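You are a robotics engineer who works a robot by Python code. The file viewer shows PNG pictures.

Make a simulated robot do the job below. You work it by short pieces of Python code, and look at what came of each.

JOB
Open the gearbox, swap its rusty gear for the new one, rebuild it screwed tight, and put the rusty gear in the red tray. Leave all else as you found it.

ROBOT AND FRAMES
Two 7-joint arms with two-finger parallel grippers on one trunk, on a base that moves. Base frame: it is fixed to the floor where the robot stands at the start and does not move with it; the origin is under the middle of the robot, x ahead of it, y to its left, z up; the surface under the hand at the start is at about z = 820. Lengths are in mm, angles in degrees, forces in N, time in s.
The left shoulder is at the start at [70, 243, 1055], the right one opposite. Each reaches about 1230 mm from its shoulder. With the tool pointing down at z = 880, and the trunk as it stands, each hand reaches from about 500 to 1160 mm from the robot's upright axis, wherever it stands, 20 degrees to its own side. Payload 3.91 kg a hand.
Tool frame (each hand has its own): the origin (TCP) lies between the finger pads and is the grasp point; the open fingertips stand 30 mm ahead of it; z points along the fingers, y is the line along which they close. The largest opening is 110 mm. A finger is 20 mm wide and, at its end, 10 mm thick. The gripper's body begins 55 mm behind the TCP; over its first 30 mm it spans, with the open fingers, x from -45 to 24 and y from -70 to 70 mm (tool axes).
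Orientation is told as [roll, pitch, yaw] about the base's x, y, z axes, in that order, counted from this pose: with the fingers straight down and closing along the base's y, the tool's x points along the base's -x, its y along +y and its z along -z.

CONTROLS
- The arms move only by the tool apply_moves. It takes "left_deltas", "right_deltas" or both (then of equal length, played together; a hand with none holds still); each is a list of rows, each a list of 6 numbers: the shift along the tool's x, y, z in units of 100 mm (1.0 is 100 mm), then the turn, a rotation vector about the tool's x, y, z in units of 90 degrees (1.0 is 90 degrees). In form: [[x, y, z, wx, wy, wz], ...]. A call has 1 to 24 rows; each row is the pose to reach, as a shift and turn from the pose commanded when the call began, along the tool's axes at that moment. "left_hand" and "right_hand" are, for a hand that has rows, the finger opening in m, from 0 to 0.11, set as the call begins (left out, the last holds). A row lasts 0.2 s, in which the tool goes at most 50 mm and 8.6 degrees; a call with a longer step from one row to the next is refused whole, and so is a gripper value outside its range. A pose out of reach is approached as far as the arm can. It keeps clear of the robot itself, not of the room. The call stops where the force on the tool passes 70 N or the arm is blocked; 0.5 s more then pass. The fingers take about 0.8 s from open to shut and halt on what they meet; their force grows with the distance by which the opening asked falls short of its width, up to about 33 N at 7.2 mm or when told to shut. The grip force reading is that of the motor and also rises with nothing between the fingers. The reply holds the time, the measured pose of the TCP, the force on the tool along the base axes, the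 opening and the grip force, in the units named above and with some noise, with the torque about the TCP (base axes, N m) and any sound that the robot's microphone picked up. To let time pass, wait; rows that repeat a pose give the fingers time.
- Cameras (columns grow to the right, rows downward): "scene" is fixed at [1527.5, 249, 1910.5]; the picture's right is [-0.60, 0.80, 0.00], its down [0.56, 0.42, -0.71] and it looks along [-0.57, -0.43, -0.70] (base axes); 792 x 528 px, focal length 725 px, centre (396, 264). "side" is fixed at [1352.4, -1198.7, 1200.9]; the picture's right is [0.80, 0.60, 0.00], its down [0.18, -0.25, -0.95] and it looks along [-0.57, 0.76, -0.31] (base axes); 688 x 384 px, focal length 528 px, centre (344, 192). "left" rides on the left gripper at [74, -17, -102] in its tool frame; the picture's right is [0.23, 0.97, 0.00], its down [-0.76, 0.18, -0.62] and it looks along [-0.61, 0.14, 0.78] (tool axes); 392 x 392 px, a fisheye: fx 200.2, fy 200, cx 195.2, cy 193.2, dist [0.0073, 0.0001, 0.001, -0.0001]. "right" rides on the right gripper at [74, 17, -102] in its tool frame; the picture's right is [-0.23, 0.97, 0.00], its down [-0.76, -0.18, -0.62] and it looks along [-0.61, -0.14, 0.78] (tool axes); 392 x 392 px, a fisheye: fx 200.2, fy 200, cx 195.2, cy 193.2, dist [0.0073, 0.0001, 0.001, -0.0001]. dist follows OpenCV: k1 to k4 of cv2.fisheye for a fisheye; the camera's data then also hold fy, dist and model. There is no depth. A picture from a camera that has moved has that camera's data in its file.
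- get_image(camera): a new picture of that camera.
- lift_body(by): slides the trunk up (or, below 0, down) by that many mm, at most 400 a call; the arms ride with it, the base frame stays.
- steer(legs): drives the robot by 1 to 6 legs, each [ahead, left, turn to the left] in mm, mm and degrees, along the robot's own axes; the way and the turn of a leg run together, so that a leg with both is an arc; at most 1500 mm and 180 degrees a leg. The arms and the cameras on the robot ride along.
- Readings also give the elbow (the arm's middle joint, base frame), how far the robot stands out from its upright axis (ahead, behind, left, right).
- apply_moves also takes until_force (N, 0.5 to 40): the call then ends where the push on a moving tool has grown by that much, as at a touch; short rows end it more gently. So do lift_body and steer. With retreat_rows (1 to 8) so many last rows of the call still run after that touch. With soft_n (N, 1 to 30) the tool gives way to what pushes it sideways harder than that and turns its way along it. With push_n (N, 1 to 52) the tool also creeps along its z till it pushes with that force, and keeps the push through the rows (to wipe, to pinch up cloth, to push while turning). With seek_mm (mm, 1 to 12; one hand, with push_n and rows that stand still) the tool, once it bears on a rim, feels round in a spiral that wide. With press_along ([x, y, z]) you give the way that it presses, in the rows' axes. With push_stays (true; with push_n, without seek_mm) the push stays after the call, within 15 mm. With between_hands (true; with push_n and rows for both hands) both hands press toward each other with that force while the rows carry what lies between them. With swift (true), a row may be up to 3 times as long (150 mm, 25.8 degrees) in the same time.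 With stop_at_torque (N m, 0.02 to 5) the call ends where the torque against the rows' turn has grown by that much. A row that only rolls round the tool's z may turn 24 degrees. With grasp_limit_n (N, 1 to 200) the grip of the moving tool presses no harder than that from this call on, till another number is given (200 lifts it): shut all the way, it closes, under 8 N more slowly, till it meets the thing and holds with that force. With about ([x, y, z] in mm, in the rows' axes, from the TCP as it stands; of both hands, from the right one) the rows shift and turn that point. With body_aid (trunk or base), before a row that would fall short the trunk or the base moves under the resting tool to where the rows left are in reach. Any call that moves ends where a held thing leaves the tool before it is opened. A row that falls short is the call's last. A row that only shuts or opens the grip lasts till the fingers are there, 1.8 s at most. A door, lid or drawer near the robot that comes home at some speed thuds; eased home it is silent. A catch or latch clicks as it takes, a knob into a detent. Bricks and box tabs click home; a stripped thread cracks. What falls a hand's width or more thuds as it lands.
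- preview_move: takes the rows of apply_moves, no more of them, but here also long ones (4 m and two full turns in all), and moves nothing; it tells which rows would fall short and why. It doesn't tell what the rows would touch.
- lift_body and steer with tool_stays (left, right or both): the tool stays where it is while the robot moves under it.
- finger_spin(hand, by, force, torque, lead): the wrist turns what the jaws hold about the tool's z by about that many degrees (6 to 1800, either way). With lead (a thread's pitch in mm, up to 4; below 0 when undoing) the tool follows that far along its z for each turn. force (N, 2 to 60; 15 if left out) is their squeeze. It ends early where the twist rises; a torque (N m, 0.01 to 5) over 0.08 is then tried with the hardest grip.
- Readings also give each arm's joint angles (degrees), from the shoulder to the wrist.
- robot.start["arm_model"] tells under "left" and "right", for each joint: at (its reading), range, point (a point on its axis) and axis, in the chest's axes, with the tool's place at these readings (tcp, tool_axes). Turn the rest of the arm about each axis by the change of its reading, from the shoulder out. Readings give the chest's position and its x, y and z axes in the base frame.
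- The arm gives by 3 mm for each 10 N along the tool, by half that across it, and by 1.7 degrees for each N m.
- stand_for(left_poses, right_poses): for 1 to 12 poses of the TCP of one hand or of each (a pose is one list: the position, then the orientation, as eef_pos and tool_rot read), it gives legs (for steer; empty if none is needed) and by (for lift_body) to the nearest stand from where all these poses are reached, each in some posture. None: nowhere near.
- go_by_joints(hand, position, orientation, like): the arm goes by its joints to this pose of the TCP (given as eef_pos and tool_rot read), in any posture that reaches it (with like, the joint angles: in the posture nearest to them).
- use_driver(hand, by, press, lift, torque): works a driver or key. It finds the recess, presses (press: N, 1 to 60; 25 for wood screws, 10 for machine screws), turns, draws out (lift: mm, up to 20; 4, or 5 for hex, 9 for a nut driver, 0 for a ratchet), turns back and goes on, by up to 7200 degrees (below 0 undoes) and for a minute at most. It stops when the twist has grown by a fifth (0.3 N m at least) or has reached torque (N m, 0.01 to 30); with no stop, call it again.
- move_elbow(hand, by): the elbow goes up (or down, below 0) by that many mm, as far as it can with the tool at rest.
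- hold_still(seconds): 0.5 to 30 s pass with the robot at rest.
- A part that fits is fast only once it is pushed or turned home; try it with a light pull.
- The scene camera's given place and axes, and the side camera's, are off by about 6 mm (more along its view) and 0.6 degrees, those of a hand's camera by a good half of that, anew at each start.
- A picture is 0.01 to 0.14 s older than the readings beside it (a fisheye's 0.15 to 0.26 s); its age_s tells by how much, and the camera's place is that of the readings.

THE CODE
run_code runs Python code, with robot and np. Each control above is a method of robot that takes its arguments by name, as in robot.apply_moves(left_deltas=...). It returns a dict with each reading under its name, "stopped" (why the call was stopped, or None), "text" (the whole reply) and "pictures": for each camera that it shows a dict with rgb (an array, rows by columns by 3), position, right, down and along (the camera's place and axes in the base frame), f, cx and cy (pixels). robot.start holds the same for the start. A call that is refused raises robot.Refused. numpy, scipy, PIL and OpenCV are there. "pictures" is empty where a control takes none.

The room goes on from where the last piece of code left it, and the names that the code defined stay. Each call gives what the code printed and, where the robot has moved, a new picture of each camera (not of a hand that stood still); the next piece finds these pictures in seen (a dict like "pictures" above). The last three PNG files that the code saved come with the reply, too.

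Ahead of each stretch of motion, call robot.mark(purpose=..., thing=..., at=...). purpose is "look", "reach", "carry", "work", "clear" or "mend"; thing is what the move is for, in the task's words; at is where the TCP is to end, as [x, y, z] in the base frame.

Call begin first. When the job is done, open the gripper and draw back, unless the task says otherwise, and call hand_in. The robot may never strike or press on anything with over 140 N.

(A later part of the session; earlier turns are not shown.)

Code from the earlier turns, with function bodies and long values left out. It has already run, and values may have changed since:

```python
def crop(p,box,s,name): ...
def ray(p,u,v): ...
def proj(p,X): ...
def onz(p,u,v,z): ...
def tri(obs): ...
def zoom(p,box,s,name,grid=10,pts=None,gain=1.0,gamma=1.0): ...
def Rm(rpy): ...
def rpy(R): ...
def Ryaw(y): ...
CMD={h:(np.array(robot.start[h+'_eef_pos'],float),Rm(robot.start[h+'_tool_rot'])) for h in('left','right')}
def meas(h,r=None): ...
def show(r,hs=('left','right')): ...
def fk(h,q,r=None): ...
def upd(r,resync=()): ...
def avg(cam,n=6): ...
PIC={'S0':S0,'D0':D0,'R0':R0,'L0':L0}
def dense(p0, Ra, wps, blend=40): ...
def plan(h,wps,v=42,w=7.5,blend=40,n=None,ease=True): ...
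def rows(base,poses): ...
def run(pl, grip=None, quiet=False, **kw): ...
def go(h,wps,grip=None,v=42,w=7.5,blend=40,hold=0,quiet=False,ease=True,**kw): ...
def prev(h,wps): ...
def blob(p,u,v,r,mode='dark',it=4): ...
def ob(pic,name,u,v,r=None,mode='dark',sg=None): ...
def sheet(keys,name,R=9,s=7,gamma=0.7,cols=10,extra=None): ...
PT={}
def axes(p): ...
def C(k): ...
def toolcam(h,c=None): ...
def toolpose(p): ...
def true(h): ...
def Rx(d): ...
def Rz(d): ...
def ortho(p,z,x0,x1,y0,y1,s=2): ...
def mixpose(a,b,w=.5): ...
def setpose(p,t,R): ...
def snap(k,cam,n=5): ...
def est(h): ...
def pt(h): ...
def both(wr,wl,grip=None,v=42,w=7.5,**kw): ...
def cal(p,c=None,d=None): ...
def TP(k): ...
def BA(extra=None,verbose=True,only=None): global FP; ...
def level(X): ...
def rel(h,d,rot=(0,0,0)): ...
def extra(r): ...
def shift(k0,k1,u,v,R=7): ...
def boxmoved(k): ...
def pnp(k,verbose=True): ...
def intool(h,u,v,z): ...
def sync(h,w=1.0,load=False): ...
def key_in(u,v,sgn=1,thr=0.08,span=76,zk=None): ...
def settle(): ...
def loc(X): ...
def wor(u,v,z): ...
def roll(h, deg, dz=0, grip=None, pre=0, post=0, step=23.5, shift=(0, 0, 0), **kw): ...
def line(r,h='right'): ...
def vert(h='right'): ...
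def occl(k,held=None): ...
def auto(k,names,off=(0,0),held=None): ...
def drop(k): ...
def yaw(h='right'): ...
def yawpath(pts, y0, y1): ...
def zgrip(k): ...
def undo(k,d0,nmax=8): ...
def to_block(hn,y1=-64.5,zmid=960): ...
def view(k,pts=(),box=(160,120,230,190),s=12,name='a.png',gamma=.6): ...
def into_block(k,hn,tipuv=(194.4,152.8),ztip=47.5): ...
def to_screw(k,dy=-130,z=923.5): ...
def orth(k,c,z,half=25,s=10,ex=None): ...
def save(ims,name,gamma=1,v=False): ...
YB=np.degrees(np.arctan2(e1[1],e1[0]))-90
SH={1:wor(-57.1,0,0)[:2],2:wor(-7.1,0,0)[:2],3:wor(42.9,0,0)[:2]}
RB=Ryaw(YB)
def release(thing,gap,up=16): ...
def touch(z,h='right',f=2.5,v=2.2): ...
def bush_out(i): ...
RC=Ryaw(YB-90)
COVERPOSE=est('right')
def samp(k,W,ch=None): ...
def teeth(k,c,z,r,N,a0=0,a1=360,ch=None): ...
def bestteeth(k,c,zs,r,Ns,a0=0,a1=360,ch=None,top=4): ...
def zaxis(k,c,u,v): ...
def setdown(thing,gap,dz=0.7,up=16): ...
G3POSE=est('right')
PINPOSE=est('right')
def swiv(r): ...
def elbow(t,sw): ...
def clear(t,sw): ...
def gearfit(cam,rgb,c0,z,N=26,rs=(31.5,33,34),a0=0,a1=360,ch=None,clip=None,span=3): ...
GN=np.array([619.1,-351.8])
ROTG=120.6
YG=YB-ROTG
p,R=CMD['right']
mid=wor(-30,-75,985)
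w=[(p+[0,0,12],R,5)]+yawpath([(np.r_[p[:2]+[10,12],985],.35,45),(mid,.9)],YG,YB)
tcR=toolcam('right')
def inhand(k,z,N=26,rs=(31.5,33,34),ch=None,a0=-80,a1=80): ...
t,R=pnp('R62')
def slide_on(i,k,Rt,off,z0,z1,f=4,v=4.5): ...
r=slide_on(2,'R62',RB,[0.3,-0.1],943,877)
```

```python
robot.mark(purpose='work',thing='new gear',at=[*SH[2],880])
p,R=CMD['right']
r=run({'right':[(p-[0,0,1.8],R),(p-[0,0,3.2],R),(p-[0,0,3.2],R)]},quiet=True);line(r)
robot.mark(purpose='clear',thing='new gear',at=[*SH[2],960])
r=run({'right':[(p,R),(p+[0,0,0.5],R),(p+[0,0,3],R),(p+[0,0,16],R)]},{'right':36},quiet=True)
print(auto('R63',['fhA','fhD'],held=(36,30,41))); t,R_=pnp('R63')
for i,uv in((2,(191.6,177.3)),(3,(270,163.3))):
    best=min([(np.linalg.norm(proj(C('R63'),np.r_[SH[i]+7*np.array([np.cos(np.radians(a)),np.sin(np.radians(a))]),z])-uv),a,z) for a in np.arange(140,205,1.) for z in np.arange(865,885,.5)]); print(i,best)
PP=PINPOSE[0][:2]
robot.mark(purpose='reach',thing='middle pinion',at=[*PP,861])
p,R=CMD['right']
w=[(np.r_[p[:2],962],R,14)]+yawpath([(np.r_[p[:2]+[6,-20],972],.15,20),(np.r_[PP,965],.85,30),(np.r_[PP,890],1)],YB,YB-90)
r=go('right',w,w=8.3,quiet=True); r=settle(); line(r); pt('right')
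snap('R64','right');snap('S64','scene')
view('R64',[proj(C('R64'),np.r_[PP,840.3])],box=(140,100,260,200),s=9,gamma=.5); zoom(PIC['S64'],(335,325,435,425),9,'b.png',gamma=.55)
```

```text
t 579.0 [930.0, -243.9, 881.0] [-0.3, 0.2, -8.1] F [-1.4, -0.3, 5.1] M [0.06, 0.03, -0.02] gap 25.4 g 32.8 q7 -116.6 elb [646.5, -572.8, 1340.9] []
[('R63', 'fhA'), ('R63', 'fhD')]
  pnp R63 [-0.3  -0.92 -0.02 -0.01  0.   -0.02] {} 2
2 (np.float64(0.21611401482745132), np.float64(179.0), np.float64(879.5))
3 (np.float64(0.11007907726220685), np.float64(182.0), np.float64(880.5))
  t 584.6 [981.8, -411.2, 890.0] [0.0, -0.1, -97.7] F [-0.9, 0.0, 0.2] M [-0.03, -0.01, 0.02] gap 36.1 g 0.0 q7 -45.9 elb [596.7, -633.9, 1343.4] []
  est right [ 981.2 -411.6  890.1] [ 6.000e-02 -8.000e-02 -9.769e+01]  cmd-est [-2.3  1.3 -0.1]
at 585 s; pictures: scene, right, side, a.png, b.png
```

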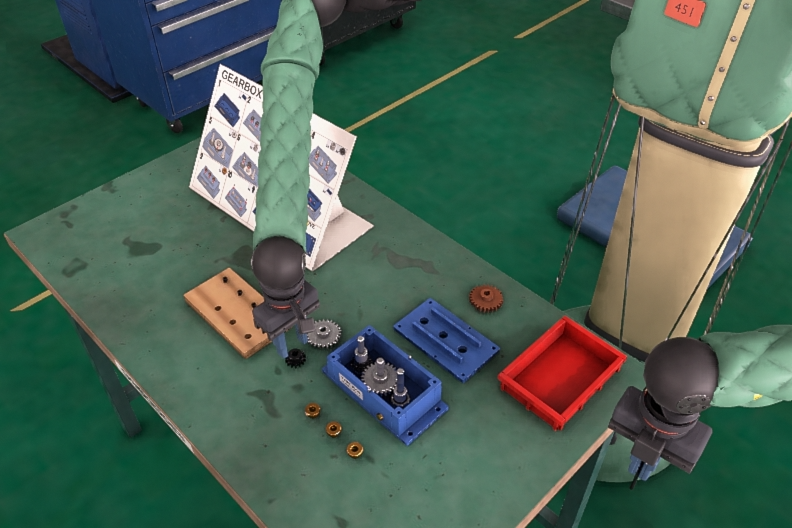

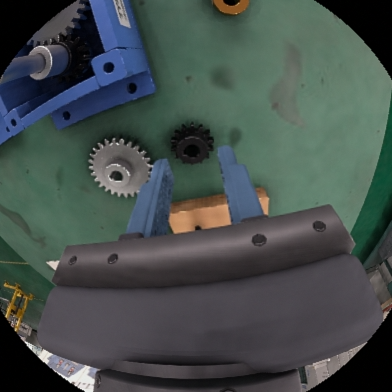

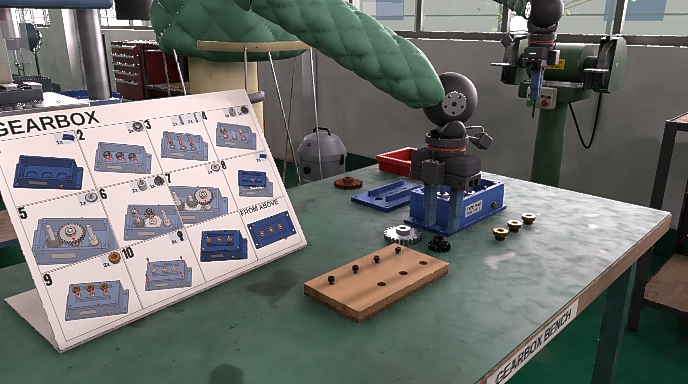

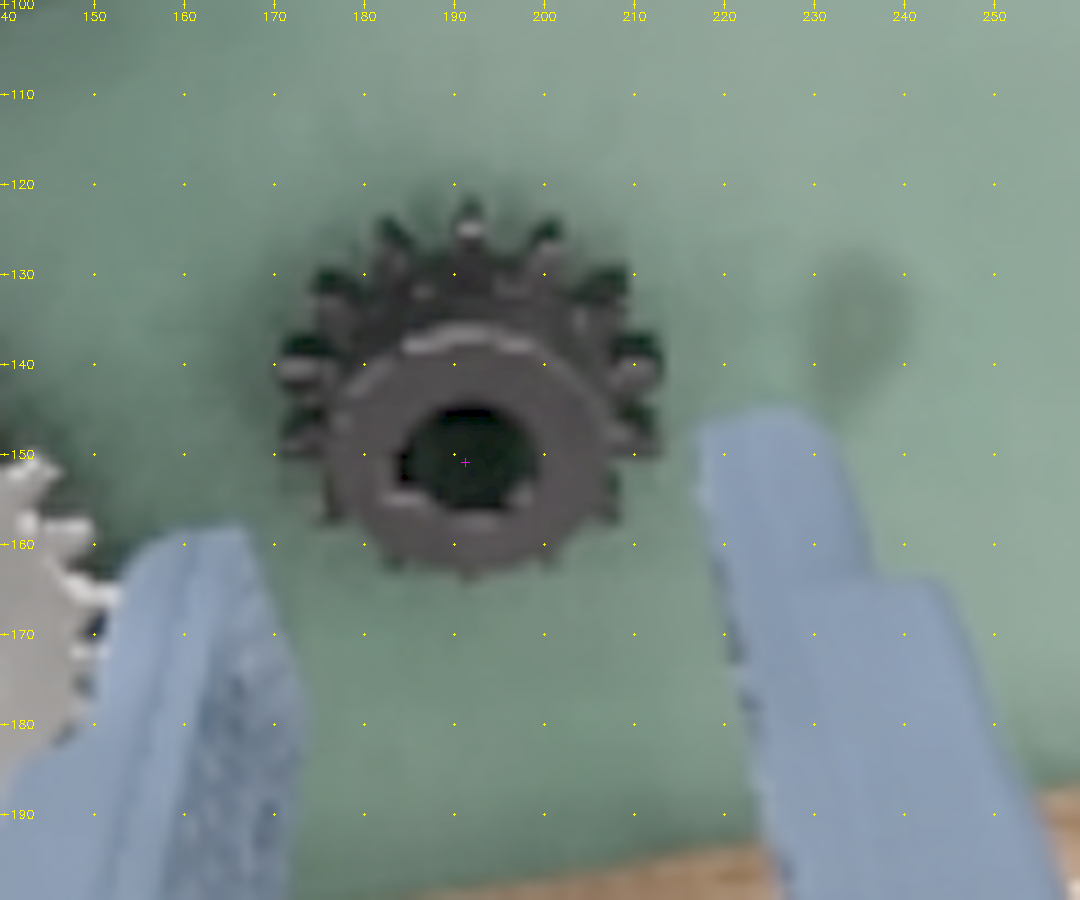

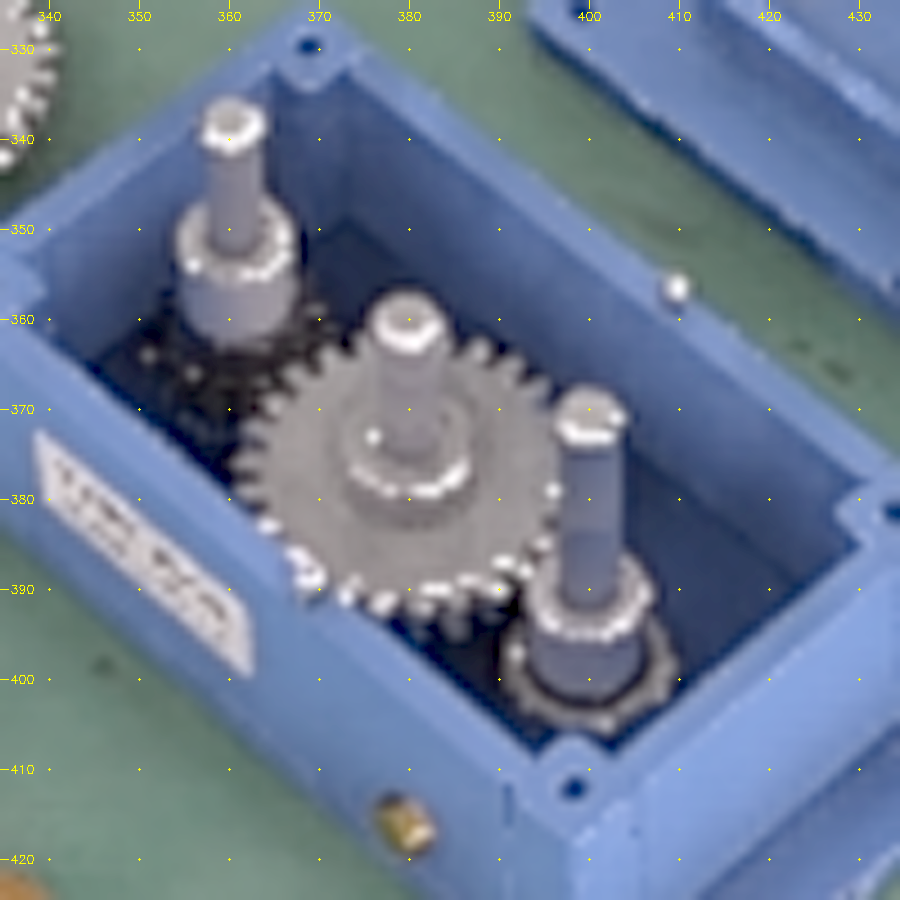

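```python
t,R=TP('R64'); CMD['right']=(t,R); c=onz(C('R64'),191.6,150.7,840.3)[:2]; print(c, gearfit(C('R64'),PIC['R64']['rgb'],c,830.3,14,(17,18.5),0,170,span=1))
def pick(c,z,Rt,grip=14,gap=None):
    r=go('right',[(np.r_[c,z+6],Rt)],v=12,quiet=True,grip=gap,ease=False)
    r=run({'right':[(np.r_[c,zz],Rt) for zz in(z+2.5,z+.7,z)]},quiet=True)
    r=run({'right':[CMD['right']]*2},{'right':grip},quiet=True); line(r); return r
r=pick(c,861.4,RC)
snap('R65','right')
robot.mark(purpose='carry',thing='middle pinion',at=[*SH[2],902])
p,R=CMD['right']
r=go('right',[(np.r_[p[:2],982],RC,35),(np.r_[SH[2],982],RC,22),(np.r_[SH[2],949],RC)],v=38,quiet=True); r=settle(); line(r); pt('right')
snap('R66','right')
print(auto('R66',['fhA','fhB','fhC','fhD','fC','fD','sp3','sp4'],held=(21,22,41)))
t,R=pnp('R66');print(t,rpy(R),SH[2])
print(inhand('R66',31,14,(17,18.5),a0=-50,a1=50),inhand('R52',31.5,14,(17,18.5),a0=-50,a1=50))
view('R66',[proj(C('R66'),np.r_[SH[i],z]) for i,z in((1,918.7),(3,918.7),(2,900))],box=(140,80,260,210),s=8,gamma=.5)
```

```text
[ 979.24165165 -410.21796235] (array([ 980.24165165, -410.71796235]), np.float64(6.2), np.float64(15.854690603381375))
  t 587.2 [977.8, -409.3, 863.7] [-0.2, 0.0, -98.1] F [-0.5, 0.4, 0.1] M [0.0, 0.05, 0.02] gap 25.0 g 33.5 q7 -45.9 elb [602.9, -622.5, 1330.3] []
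  t 590.9 [929.2, -242.5, 948.5] [-0.1, -0.1, -98.1] F [0.2, -0.4, -1.1] M [0.0, 0.01, -0.01] gap 25.0 g 33.0 q7 -25.7 elb [637.8, -589.8, 1375.6] []
  est right [ 928.8 -242.1  948.7] [-1.300e-01 -8.000e-02 -9.816e+01]  cmd-est [ 1.3 -2.4  0.3]
[('R66', 'fhC'), ('R66', 'fhD'), ('R66', 'fC'), ('R66', 'fD'), ('R66', 'sp3')]
  pnp R66 [ 0.11 -1.08 -0.17 -0.09  0.    0.01] {'fC': [0.1, 1.0]} 5
[ 928.9273747  -243.1927891   948.49352561] [ -0.12133707  -0.16896394 -98.15099755] [ 930.08085431 -244.53475962]
(array([2., 2.]), np.float64(23.8), np.float64(23.107015244596646)) (array([-2.  ,  0.25]), np.float64(10.4), np.float64(24.51419248248564))
at 591 s; pictures: scene, right, side, a.png
```

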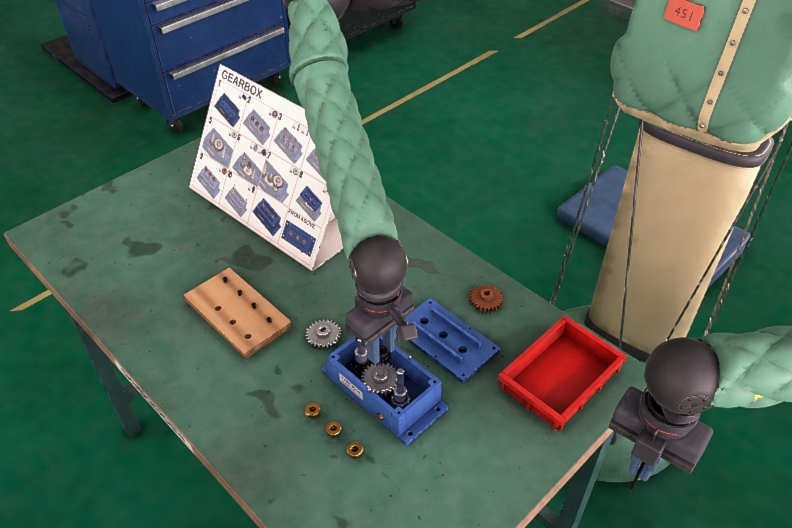

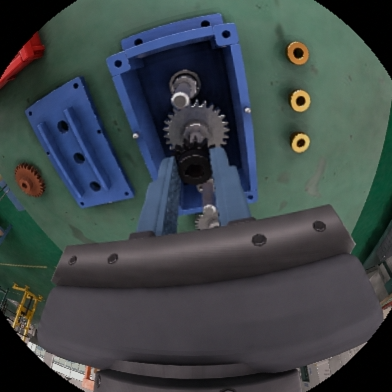

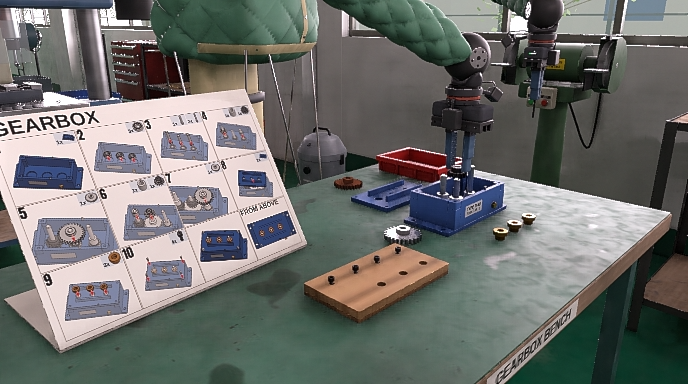

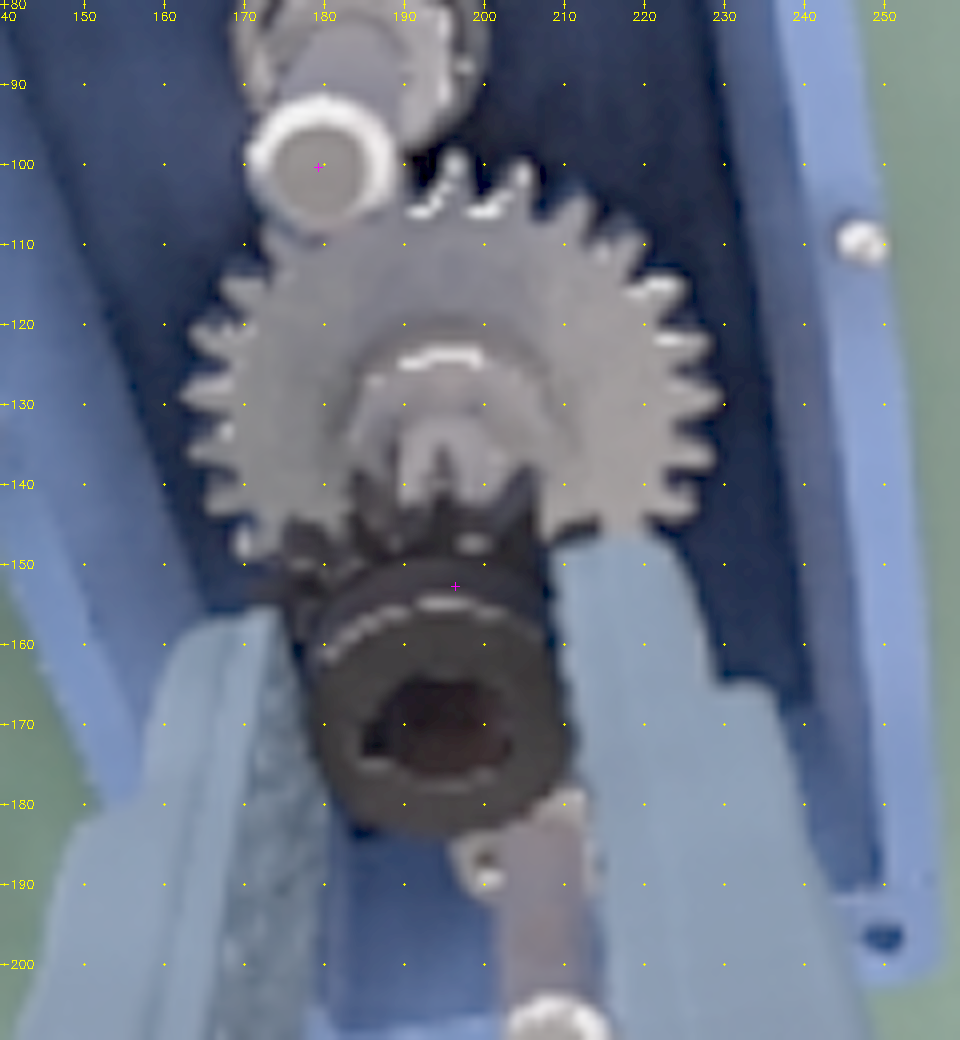

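```python
off=intool('right',194.6,170.6,21.6); print(off,intool('right',193.9,168.2,21.8), TP('R51')[1].T@(np.r_[SH[2],880.5]-TP('R51')[0]))
r=slide_on(2,'R66',RC,off[:2],944,897)
snap('R67','right');snap('S67','scene')
view('R67',box=(140,100,260,220),s=8,gamma=.5)
```

```text
[-1.38026767 -0.38196863 21.6       ] [ 0.60563248 -0.43157295 21.8       ] [ 0.94375828 -0.52293264 22.337971  ]
  t 594.4 [930.4, -242.4, 904.0] [-0.3, 0.0, -98.2] F [-0.5, 1.0, -0.7] M [0.01, 0.06, -0.01] gap 25.0 g 33.1 q7 -26.3 elb [644.0, -577.5, 1345.8] ["stopped in row 14 (right hand): the force on the tool changed by as much as was asked; the commanded pose now lies on the row's line, as far along as the tool got"]
  est right [ 930.9 -242.7  903.6] [-2.700e-01 -1.000e-02 -9.816e+01]  cmd-est [-0.3 -0.5 -0.4]
at 594 s; pictures: scene, right, side, a.png
```

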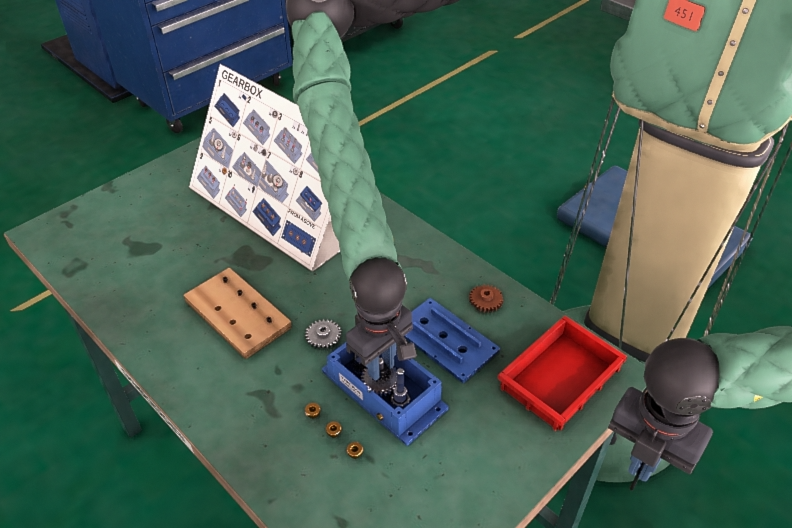

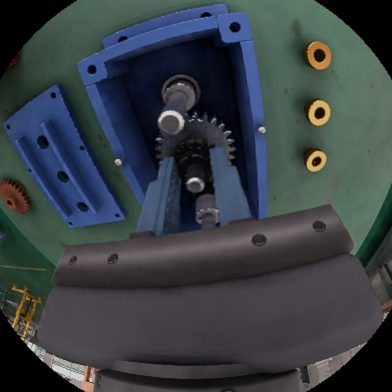

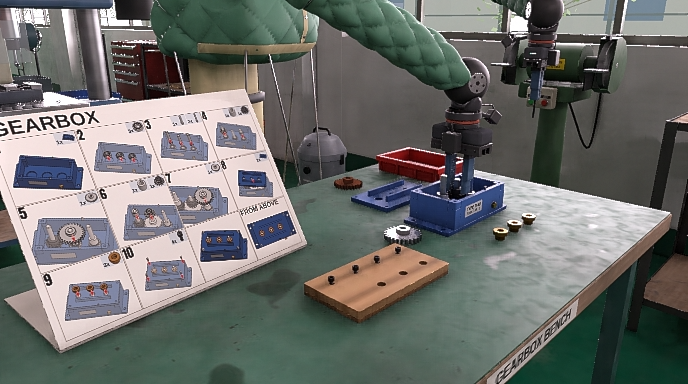

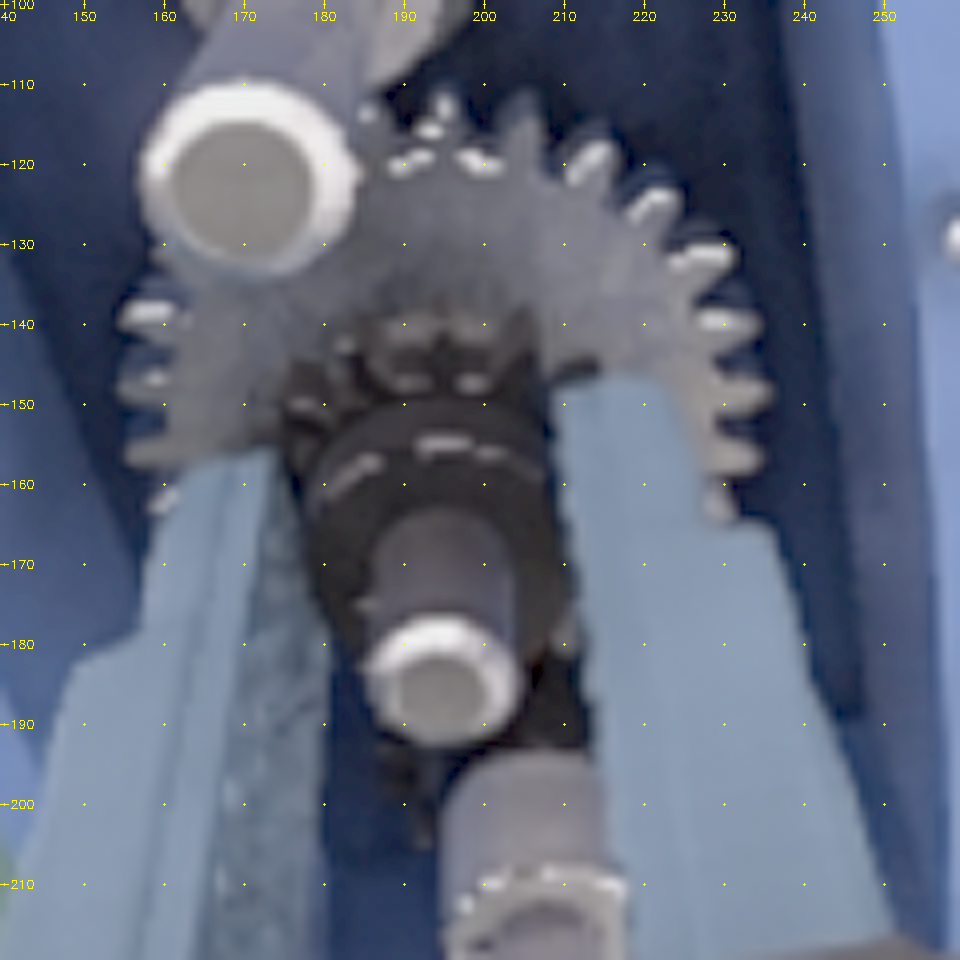

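```python
def press_release(thing,gap=36,d=3.0):
    p,R=CMD['right']; robot.mark(purpose='work',thing=thing,at=list(p-[0,0,1]))
    r=run({'right':[(p-[0,0,d*.6],R),(p-[0,0,d],R),(p-[0,0,d],R)]},quiet=True);line(r)
    robot.mark(purpose='clear',thing=thing,at=list(p+[0,0,16]))
    return run({'right':[(p,R),(p+[0,0,0.5],R),(p+[0,0,3],R),(p+[0,0,16],R)]},{'right':gap},quiet=True)
press_release('middle pinion')
PP=G3POSE[0][:2]
robot.mark(purpose='reach',thing='output gear',at=[*PP,861])
p,R=CMD['right']
r=go('right',[(np.r_[p[:2],968],RC,20),(np.r_[PP,968],RC,30),(np.r_[PP,890],RC)],quiet=True); r=settle(); line(r); pt('right')
snap('R68','right');snap('S68','scene')
print(auto('R68',['fhA','fhB','fA','fB','sp1'])); t,R=pnp('R68')
c,s,ph=gearfit(C('R68'),PIC['R68']['rgb'],PP,830.5,ch='rg',span=2.5); print(c,s,ph,PP)
view('R68',[proj(C('R68'),np.r_[c,840.3])],box=(140,95,260,200),s=9,gamma=.6); zoom(PIC['S68'],(335,325,435,425),9,'b.png',gamma=.55)
```

```text
t 595.0 [930.1, -242.5, 903.9] [-0.2, 0.0, -98.2] F [-1.8, 1.1, 7.4] M [0.04, 0.13, -0.01] gap 25.0 g 32.7 q7 -26.4 elb [642.9, -581.4, 1349.4] []
  t 599.5 [903.8, -406.5, 889.8] [-0.2, 0.1, -98.2] F [-0.5, 0.6, 0.7] M [-0.01, -0.01, 0.0] gap 35.6 g 0.1 q7 -37.8 elb [563.6, -672.2, 1352.1] []
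  est right [ 902.9 -406.3  890.1] [-2.000e-01  8.000e-02 -9.818e+01]  cmd-est [ 0.4 -1.4 -0.1]
[('R68', 'fhA'), ('R68', 'fhB'), ('R68', 'fA'), ('R68', 'fB'), ('R68', 'sp1')]
  pnp R68 [-0.67 -0.25  0.02  0.05 -0.04  0.02] {'fhB': [-0.2, 0.6]} 5
[ 902.11160499 -406.99690215] 6.1 12.58545908022305 [ 903.36160499 -407.74690215]
at 599 s; pictures: scene, right, side, a.png, b.png
```

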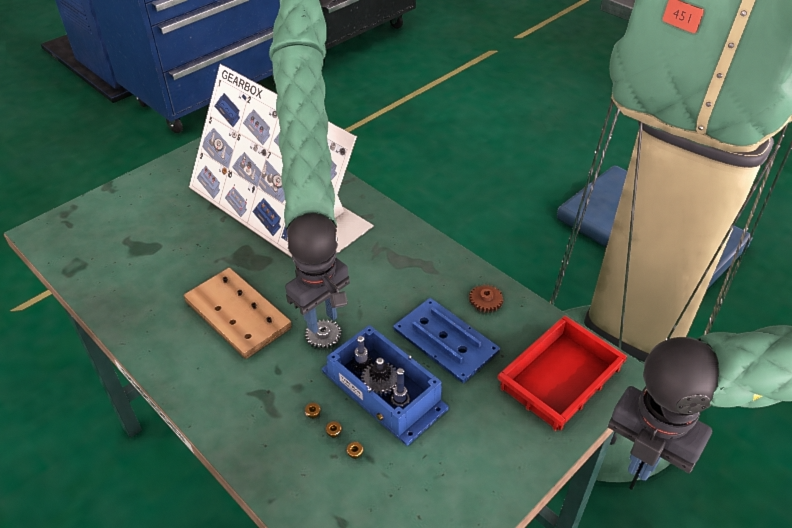

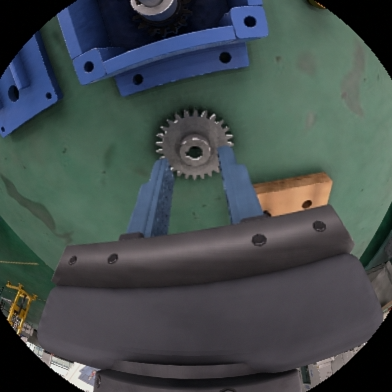

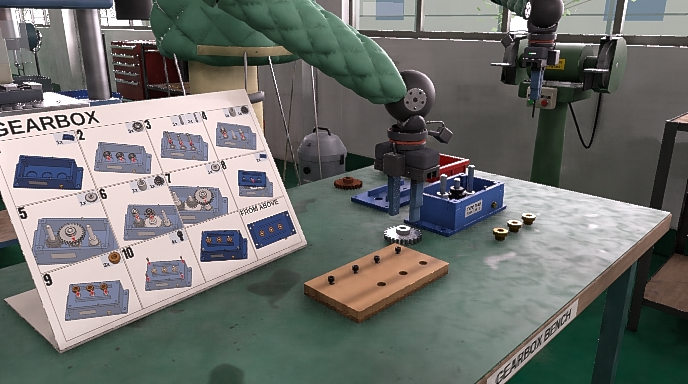

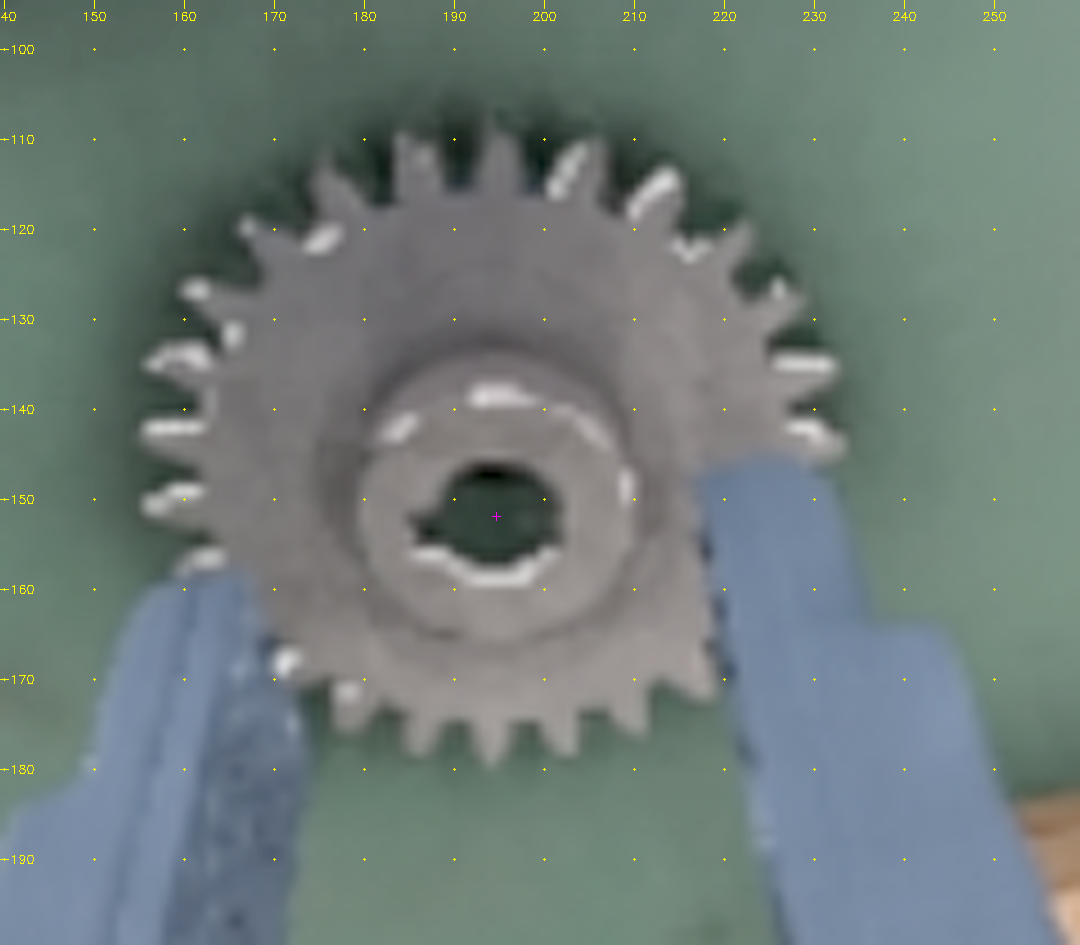

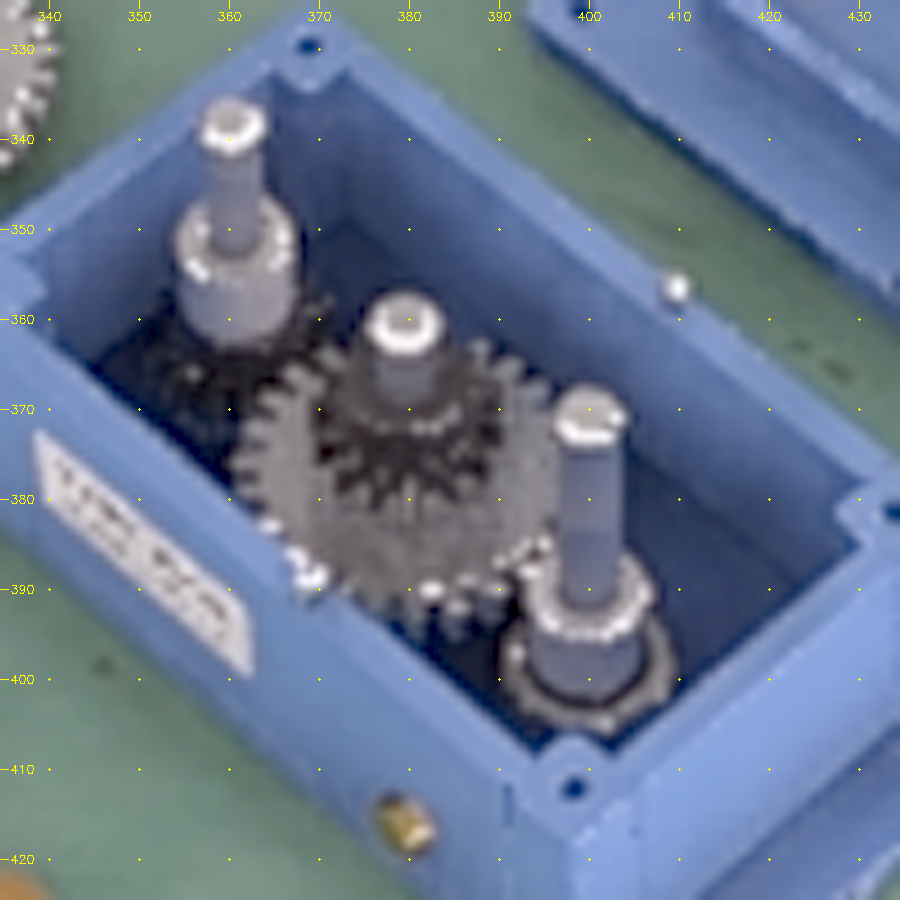

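```python
CMD['right']=TP('R68')
r=pick(c,861.4,RC)
robot.mark(purpose='carry',thing='output gear',at=[*SH[3],902])
p,R=CMD['right']
r=go('right',[(np.r_[p[:2],986],RC,24),(np.r_[SH[3],986],RC,14),(np.r_[SH[3],968],RC)],v=38,quiet=True); r=settle(); line(r); pt('right')
snap('R69','right')
print(auto('R69',['fhA','fhB','fhC','fhD','fC','fD','sp3','sp4'],held=(36,30,41)))
t,R=pnp('R69');print(t,rpy(R),SH[3])
print(inhand('R69',31,ch=None),inhand('R48',30.8))
view('R69',box=(140,100,260,210),s=8,gamma=.6)
```

```text
t 602.7 [901.9, -408.3, 862.5] [0.1, -0.2, -98.1] F [0.2, 0.0, 0.4] M [0.01, -0.08, 0.03] gap 25.5 g 33.4 q7 -37.6 elb [567.5, -667.2, 1338.8] []
  t 605.8 [936.8, -196.6, 966.8] [0.1, -0.3, -98.1] F [-0.3, 0.4, -2.5] M [0.03, 0.06, -0.01] gap 25.5 g 33.4 q7 -22.9 elb [655.1, -561.6, 1374.0] []
  est right [ 936.8 -195.4  968.1] [ 9.000e-02 -2.800e-01 -9.811e+01]  cmd-est [ 0.2  0.4 -0.1]
[('R69', 'fhC'), ('R69', 'fhD'), ('R69', 'fC'), ('R69', 'fD'), ('R69', 'sp3')]
  pnp R69 [ 0.01 -1.11 -0.1  -0.02  0.01  0.02] {} 5
[ 936.83627465 -196.54799873  967.9507161 ] [ 8.13409318e-02 -2.99531091e-01 -9.80959076e+01] [ 937.06070425 -195.02433955]
(array([ 1.25, -0.25]), np.float64(48.1), np.float64(0.1147923274766983)) (array([ 1. , -0.5]), np.float64(66.9), np.float64(13.776121809117795))
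at 606 s; pictures: scene, right, side, a.png
```

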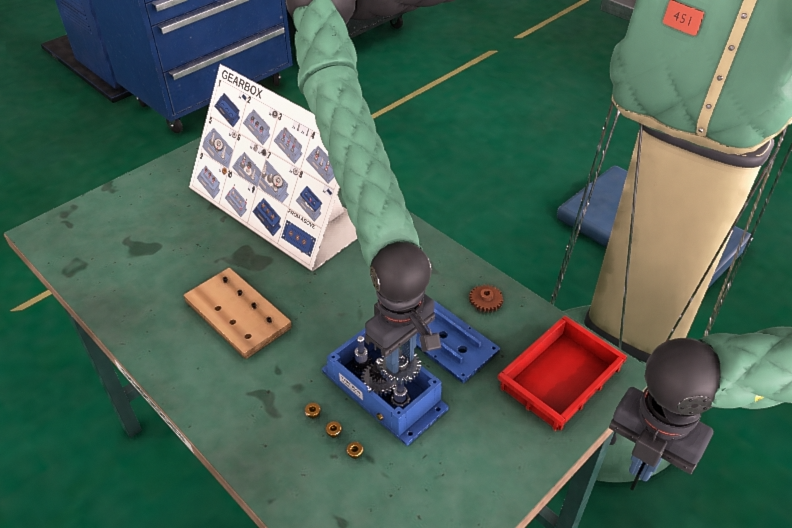

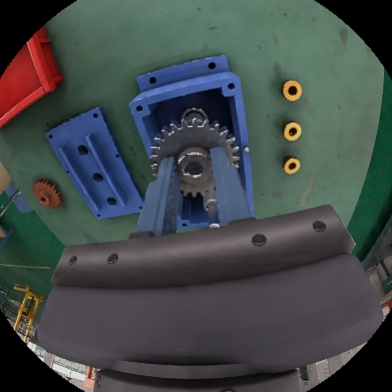

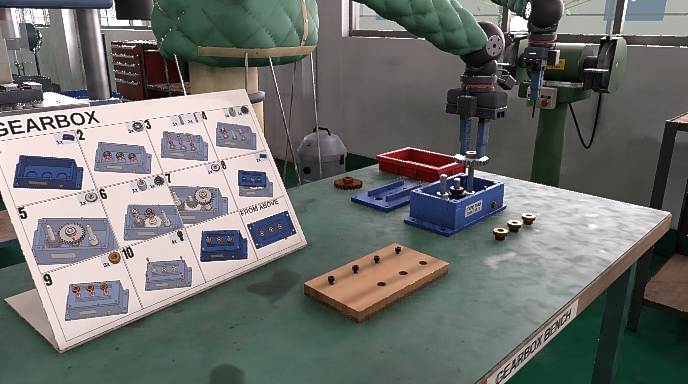

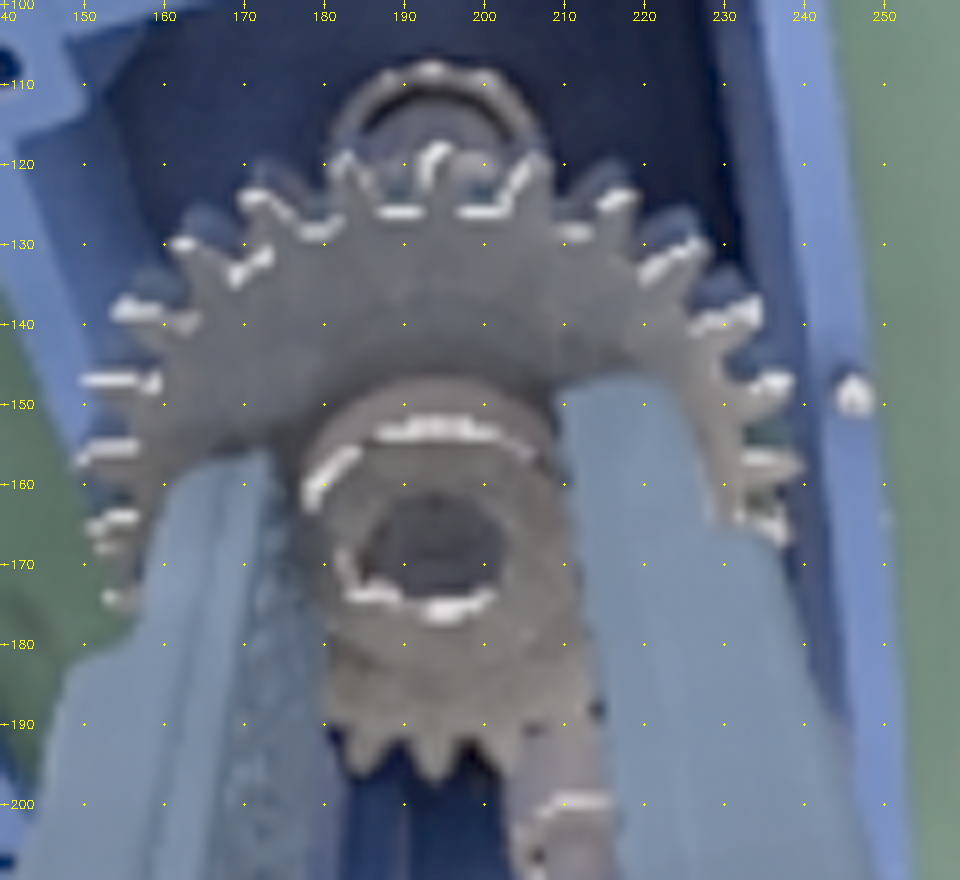

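```python
off=intool('right',194.0,168.2,21.5); print(off)
r=slide_on(3,'R69',RC,off[:2],963,897)
snap('R70','right');snap('S70','scene')
view('R70',box=(120,90,280,230),s=7,gamma=.55)
```

```text
[ 0.7680871  -0.32068687 21.5       ]
  t 610.0 [939.6, -194.9, 903.1] [-0.1, 0.2, -98.0] F [-1.7, -0.3, -1.2] M [-0.03, 0.08, 0.0] gap 25.5 g 32.9 q7 -23.8 elb [662.1, -548.3, 1340.9] ["stopped in row 18 (right hand): the force on the tool changed by as much as was asked; the commanded pose now lies on the row's line, as far along as the tool got"]
  est right [ 939.  -194.3  903.8] [ -0.12   0.24 -98.02]  cmd-est [-1.8 -1.5 -0.2]
at 610 s; pictures: scene, right, side, a.png
```

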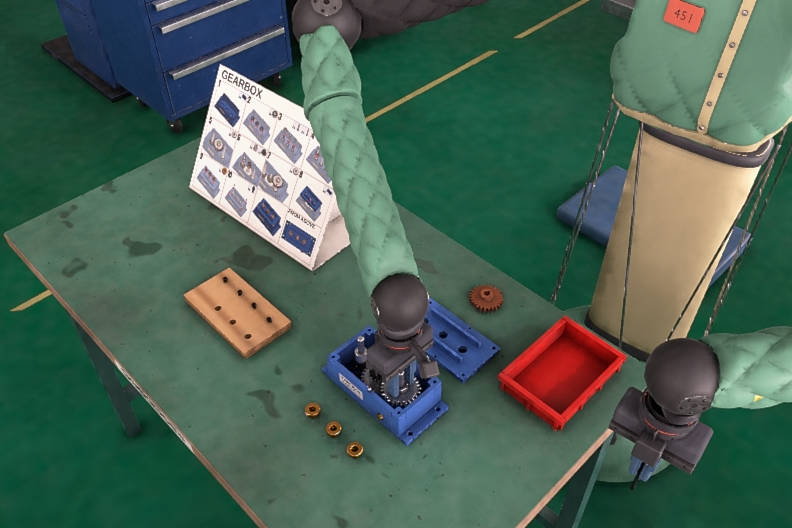

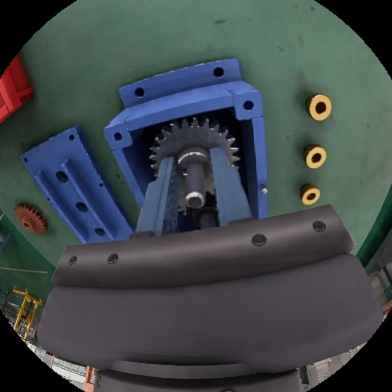

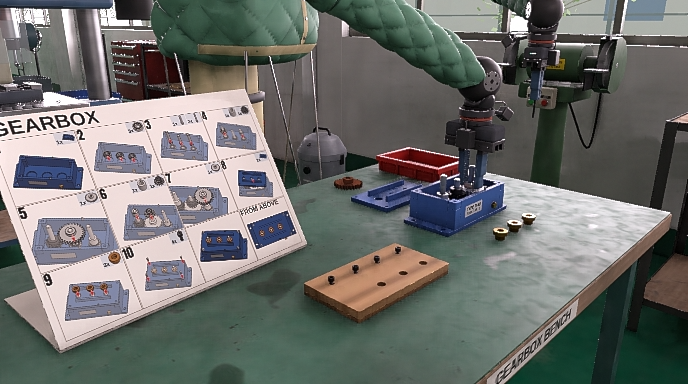

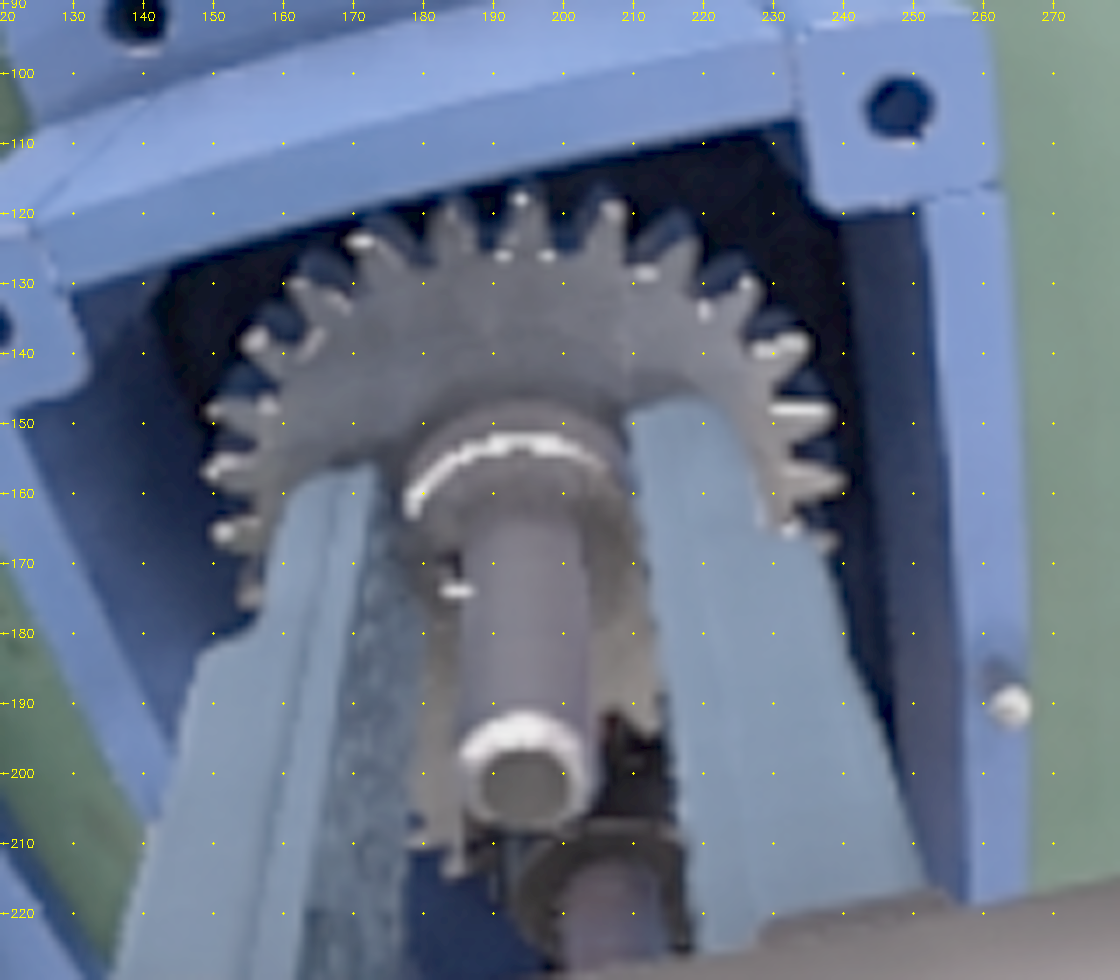

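```python
press_release('output gear',gap=40)
PP=COVERPOSE[0][:2]
robot.mark(purpose='reach',thing='gearbox cover',at=[*PP,862])
p,R=CMD['right']
r=go('right',[(np.r_[p[:2],968],RC,16),(np.r_[PP,968],RC,30),(np.r_[PP,886],RC)],grip=72,quiet=True); r=settle(); line(r); pt('right')
snap('R71','right');snap('S71','scene');snap('D71','side')
print('out gear',[shift('S45','S71',*uv,R=6) for uv in [(400,386),(412,395),(388,393),(415,380),(379,365),(360,352),(360,339),(400,371)]])
print([(int(z),*np.round(teeth('S71',SH[3],z,33,26,-100,200),1),*np.round(teeth('S45',SH[3],z,33,26,-100,200),1)) for z in(869,870,871,872,873)])
save([zoom(PIC['S45'],(335,325,435,425),7,None,gamma=.6),zoom(PIC['S71'],(335,325,435,425),7,None,gamma=.6)],'b.png')
save([zoom(PIC['D46'],(420,160,500,210),9,None,gamma=.7),zoom(PIC['D71'],(420,160,500,210),9,None,gamma=.7)],'c.png')
```

```text
t 610.7 [939.4, -195.0, 902.9] [-0.3, 0.4, -98.0] F [-2.0, -1.5, 6.4] M [-0.01, 0.09, -0.01] gap 25.5 g 33.1 q7 -23.9 elb [660.5, -547.6, 1342.3] []
  t 615.9 [766.9, -210.8, 885.4] [0.2, 0.0, -98.1] F [-0.5, 0.0, -0.7] M [-0.02, 0.02, -0.01] gap 72.2 g 0.0 q7 -6.1 elb [614.5, -612.8, 1342.5] []
  est right [ 767.7 -210.6  885. ] [ 2.000e-01 -1.000e-02 -9.809e+01]  cmd-est [ 1.1 -1.3  1. ]
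out gear [([-0.029999999329447746, 0.12999999523162842], 0.83), None, ([-0.27000001072883606, 0.3700000047683716], 0.77), ([0.3199999928474426, 0.4099999964237213], 0.8), ([-0.23000000417232513, -0.07000000029802322], 0.96), ([0.11999999731779099, 0.14000000059604645], 0.95), ([0.10999999940395355, -0.14000000059604645], 0.98), ([0.15000000596046448, 0.2800000011920929], 0.97)]
[(869, np.float64(27.4), np.float64(12.5), np.float64(22.4), np.float64(12.7)), (870, np.float64(24.4), np.float64(12.5), np.float64(23.6), np.float64(12.8)), (871, np.float64(16.2), np.float64(12.4), np.float64(19.9), np.float64(12.9)), (872, np.float64(5.2), np.float64(12.1), np.float64(12.6), np.float64(13.3)), (873, np.float64(5.4), np.float64(5.9), np.float64(4.5), np.float64(0.7))]
at 616 s; pictures: scene, right, side, b.png, c.png
```

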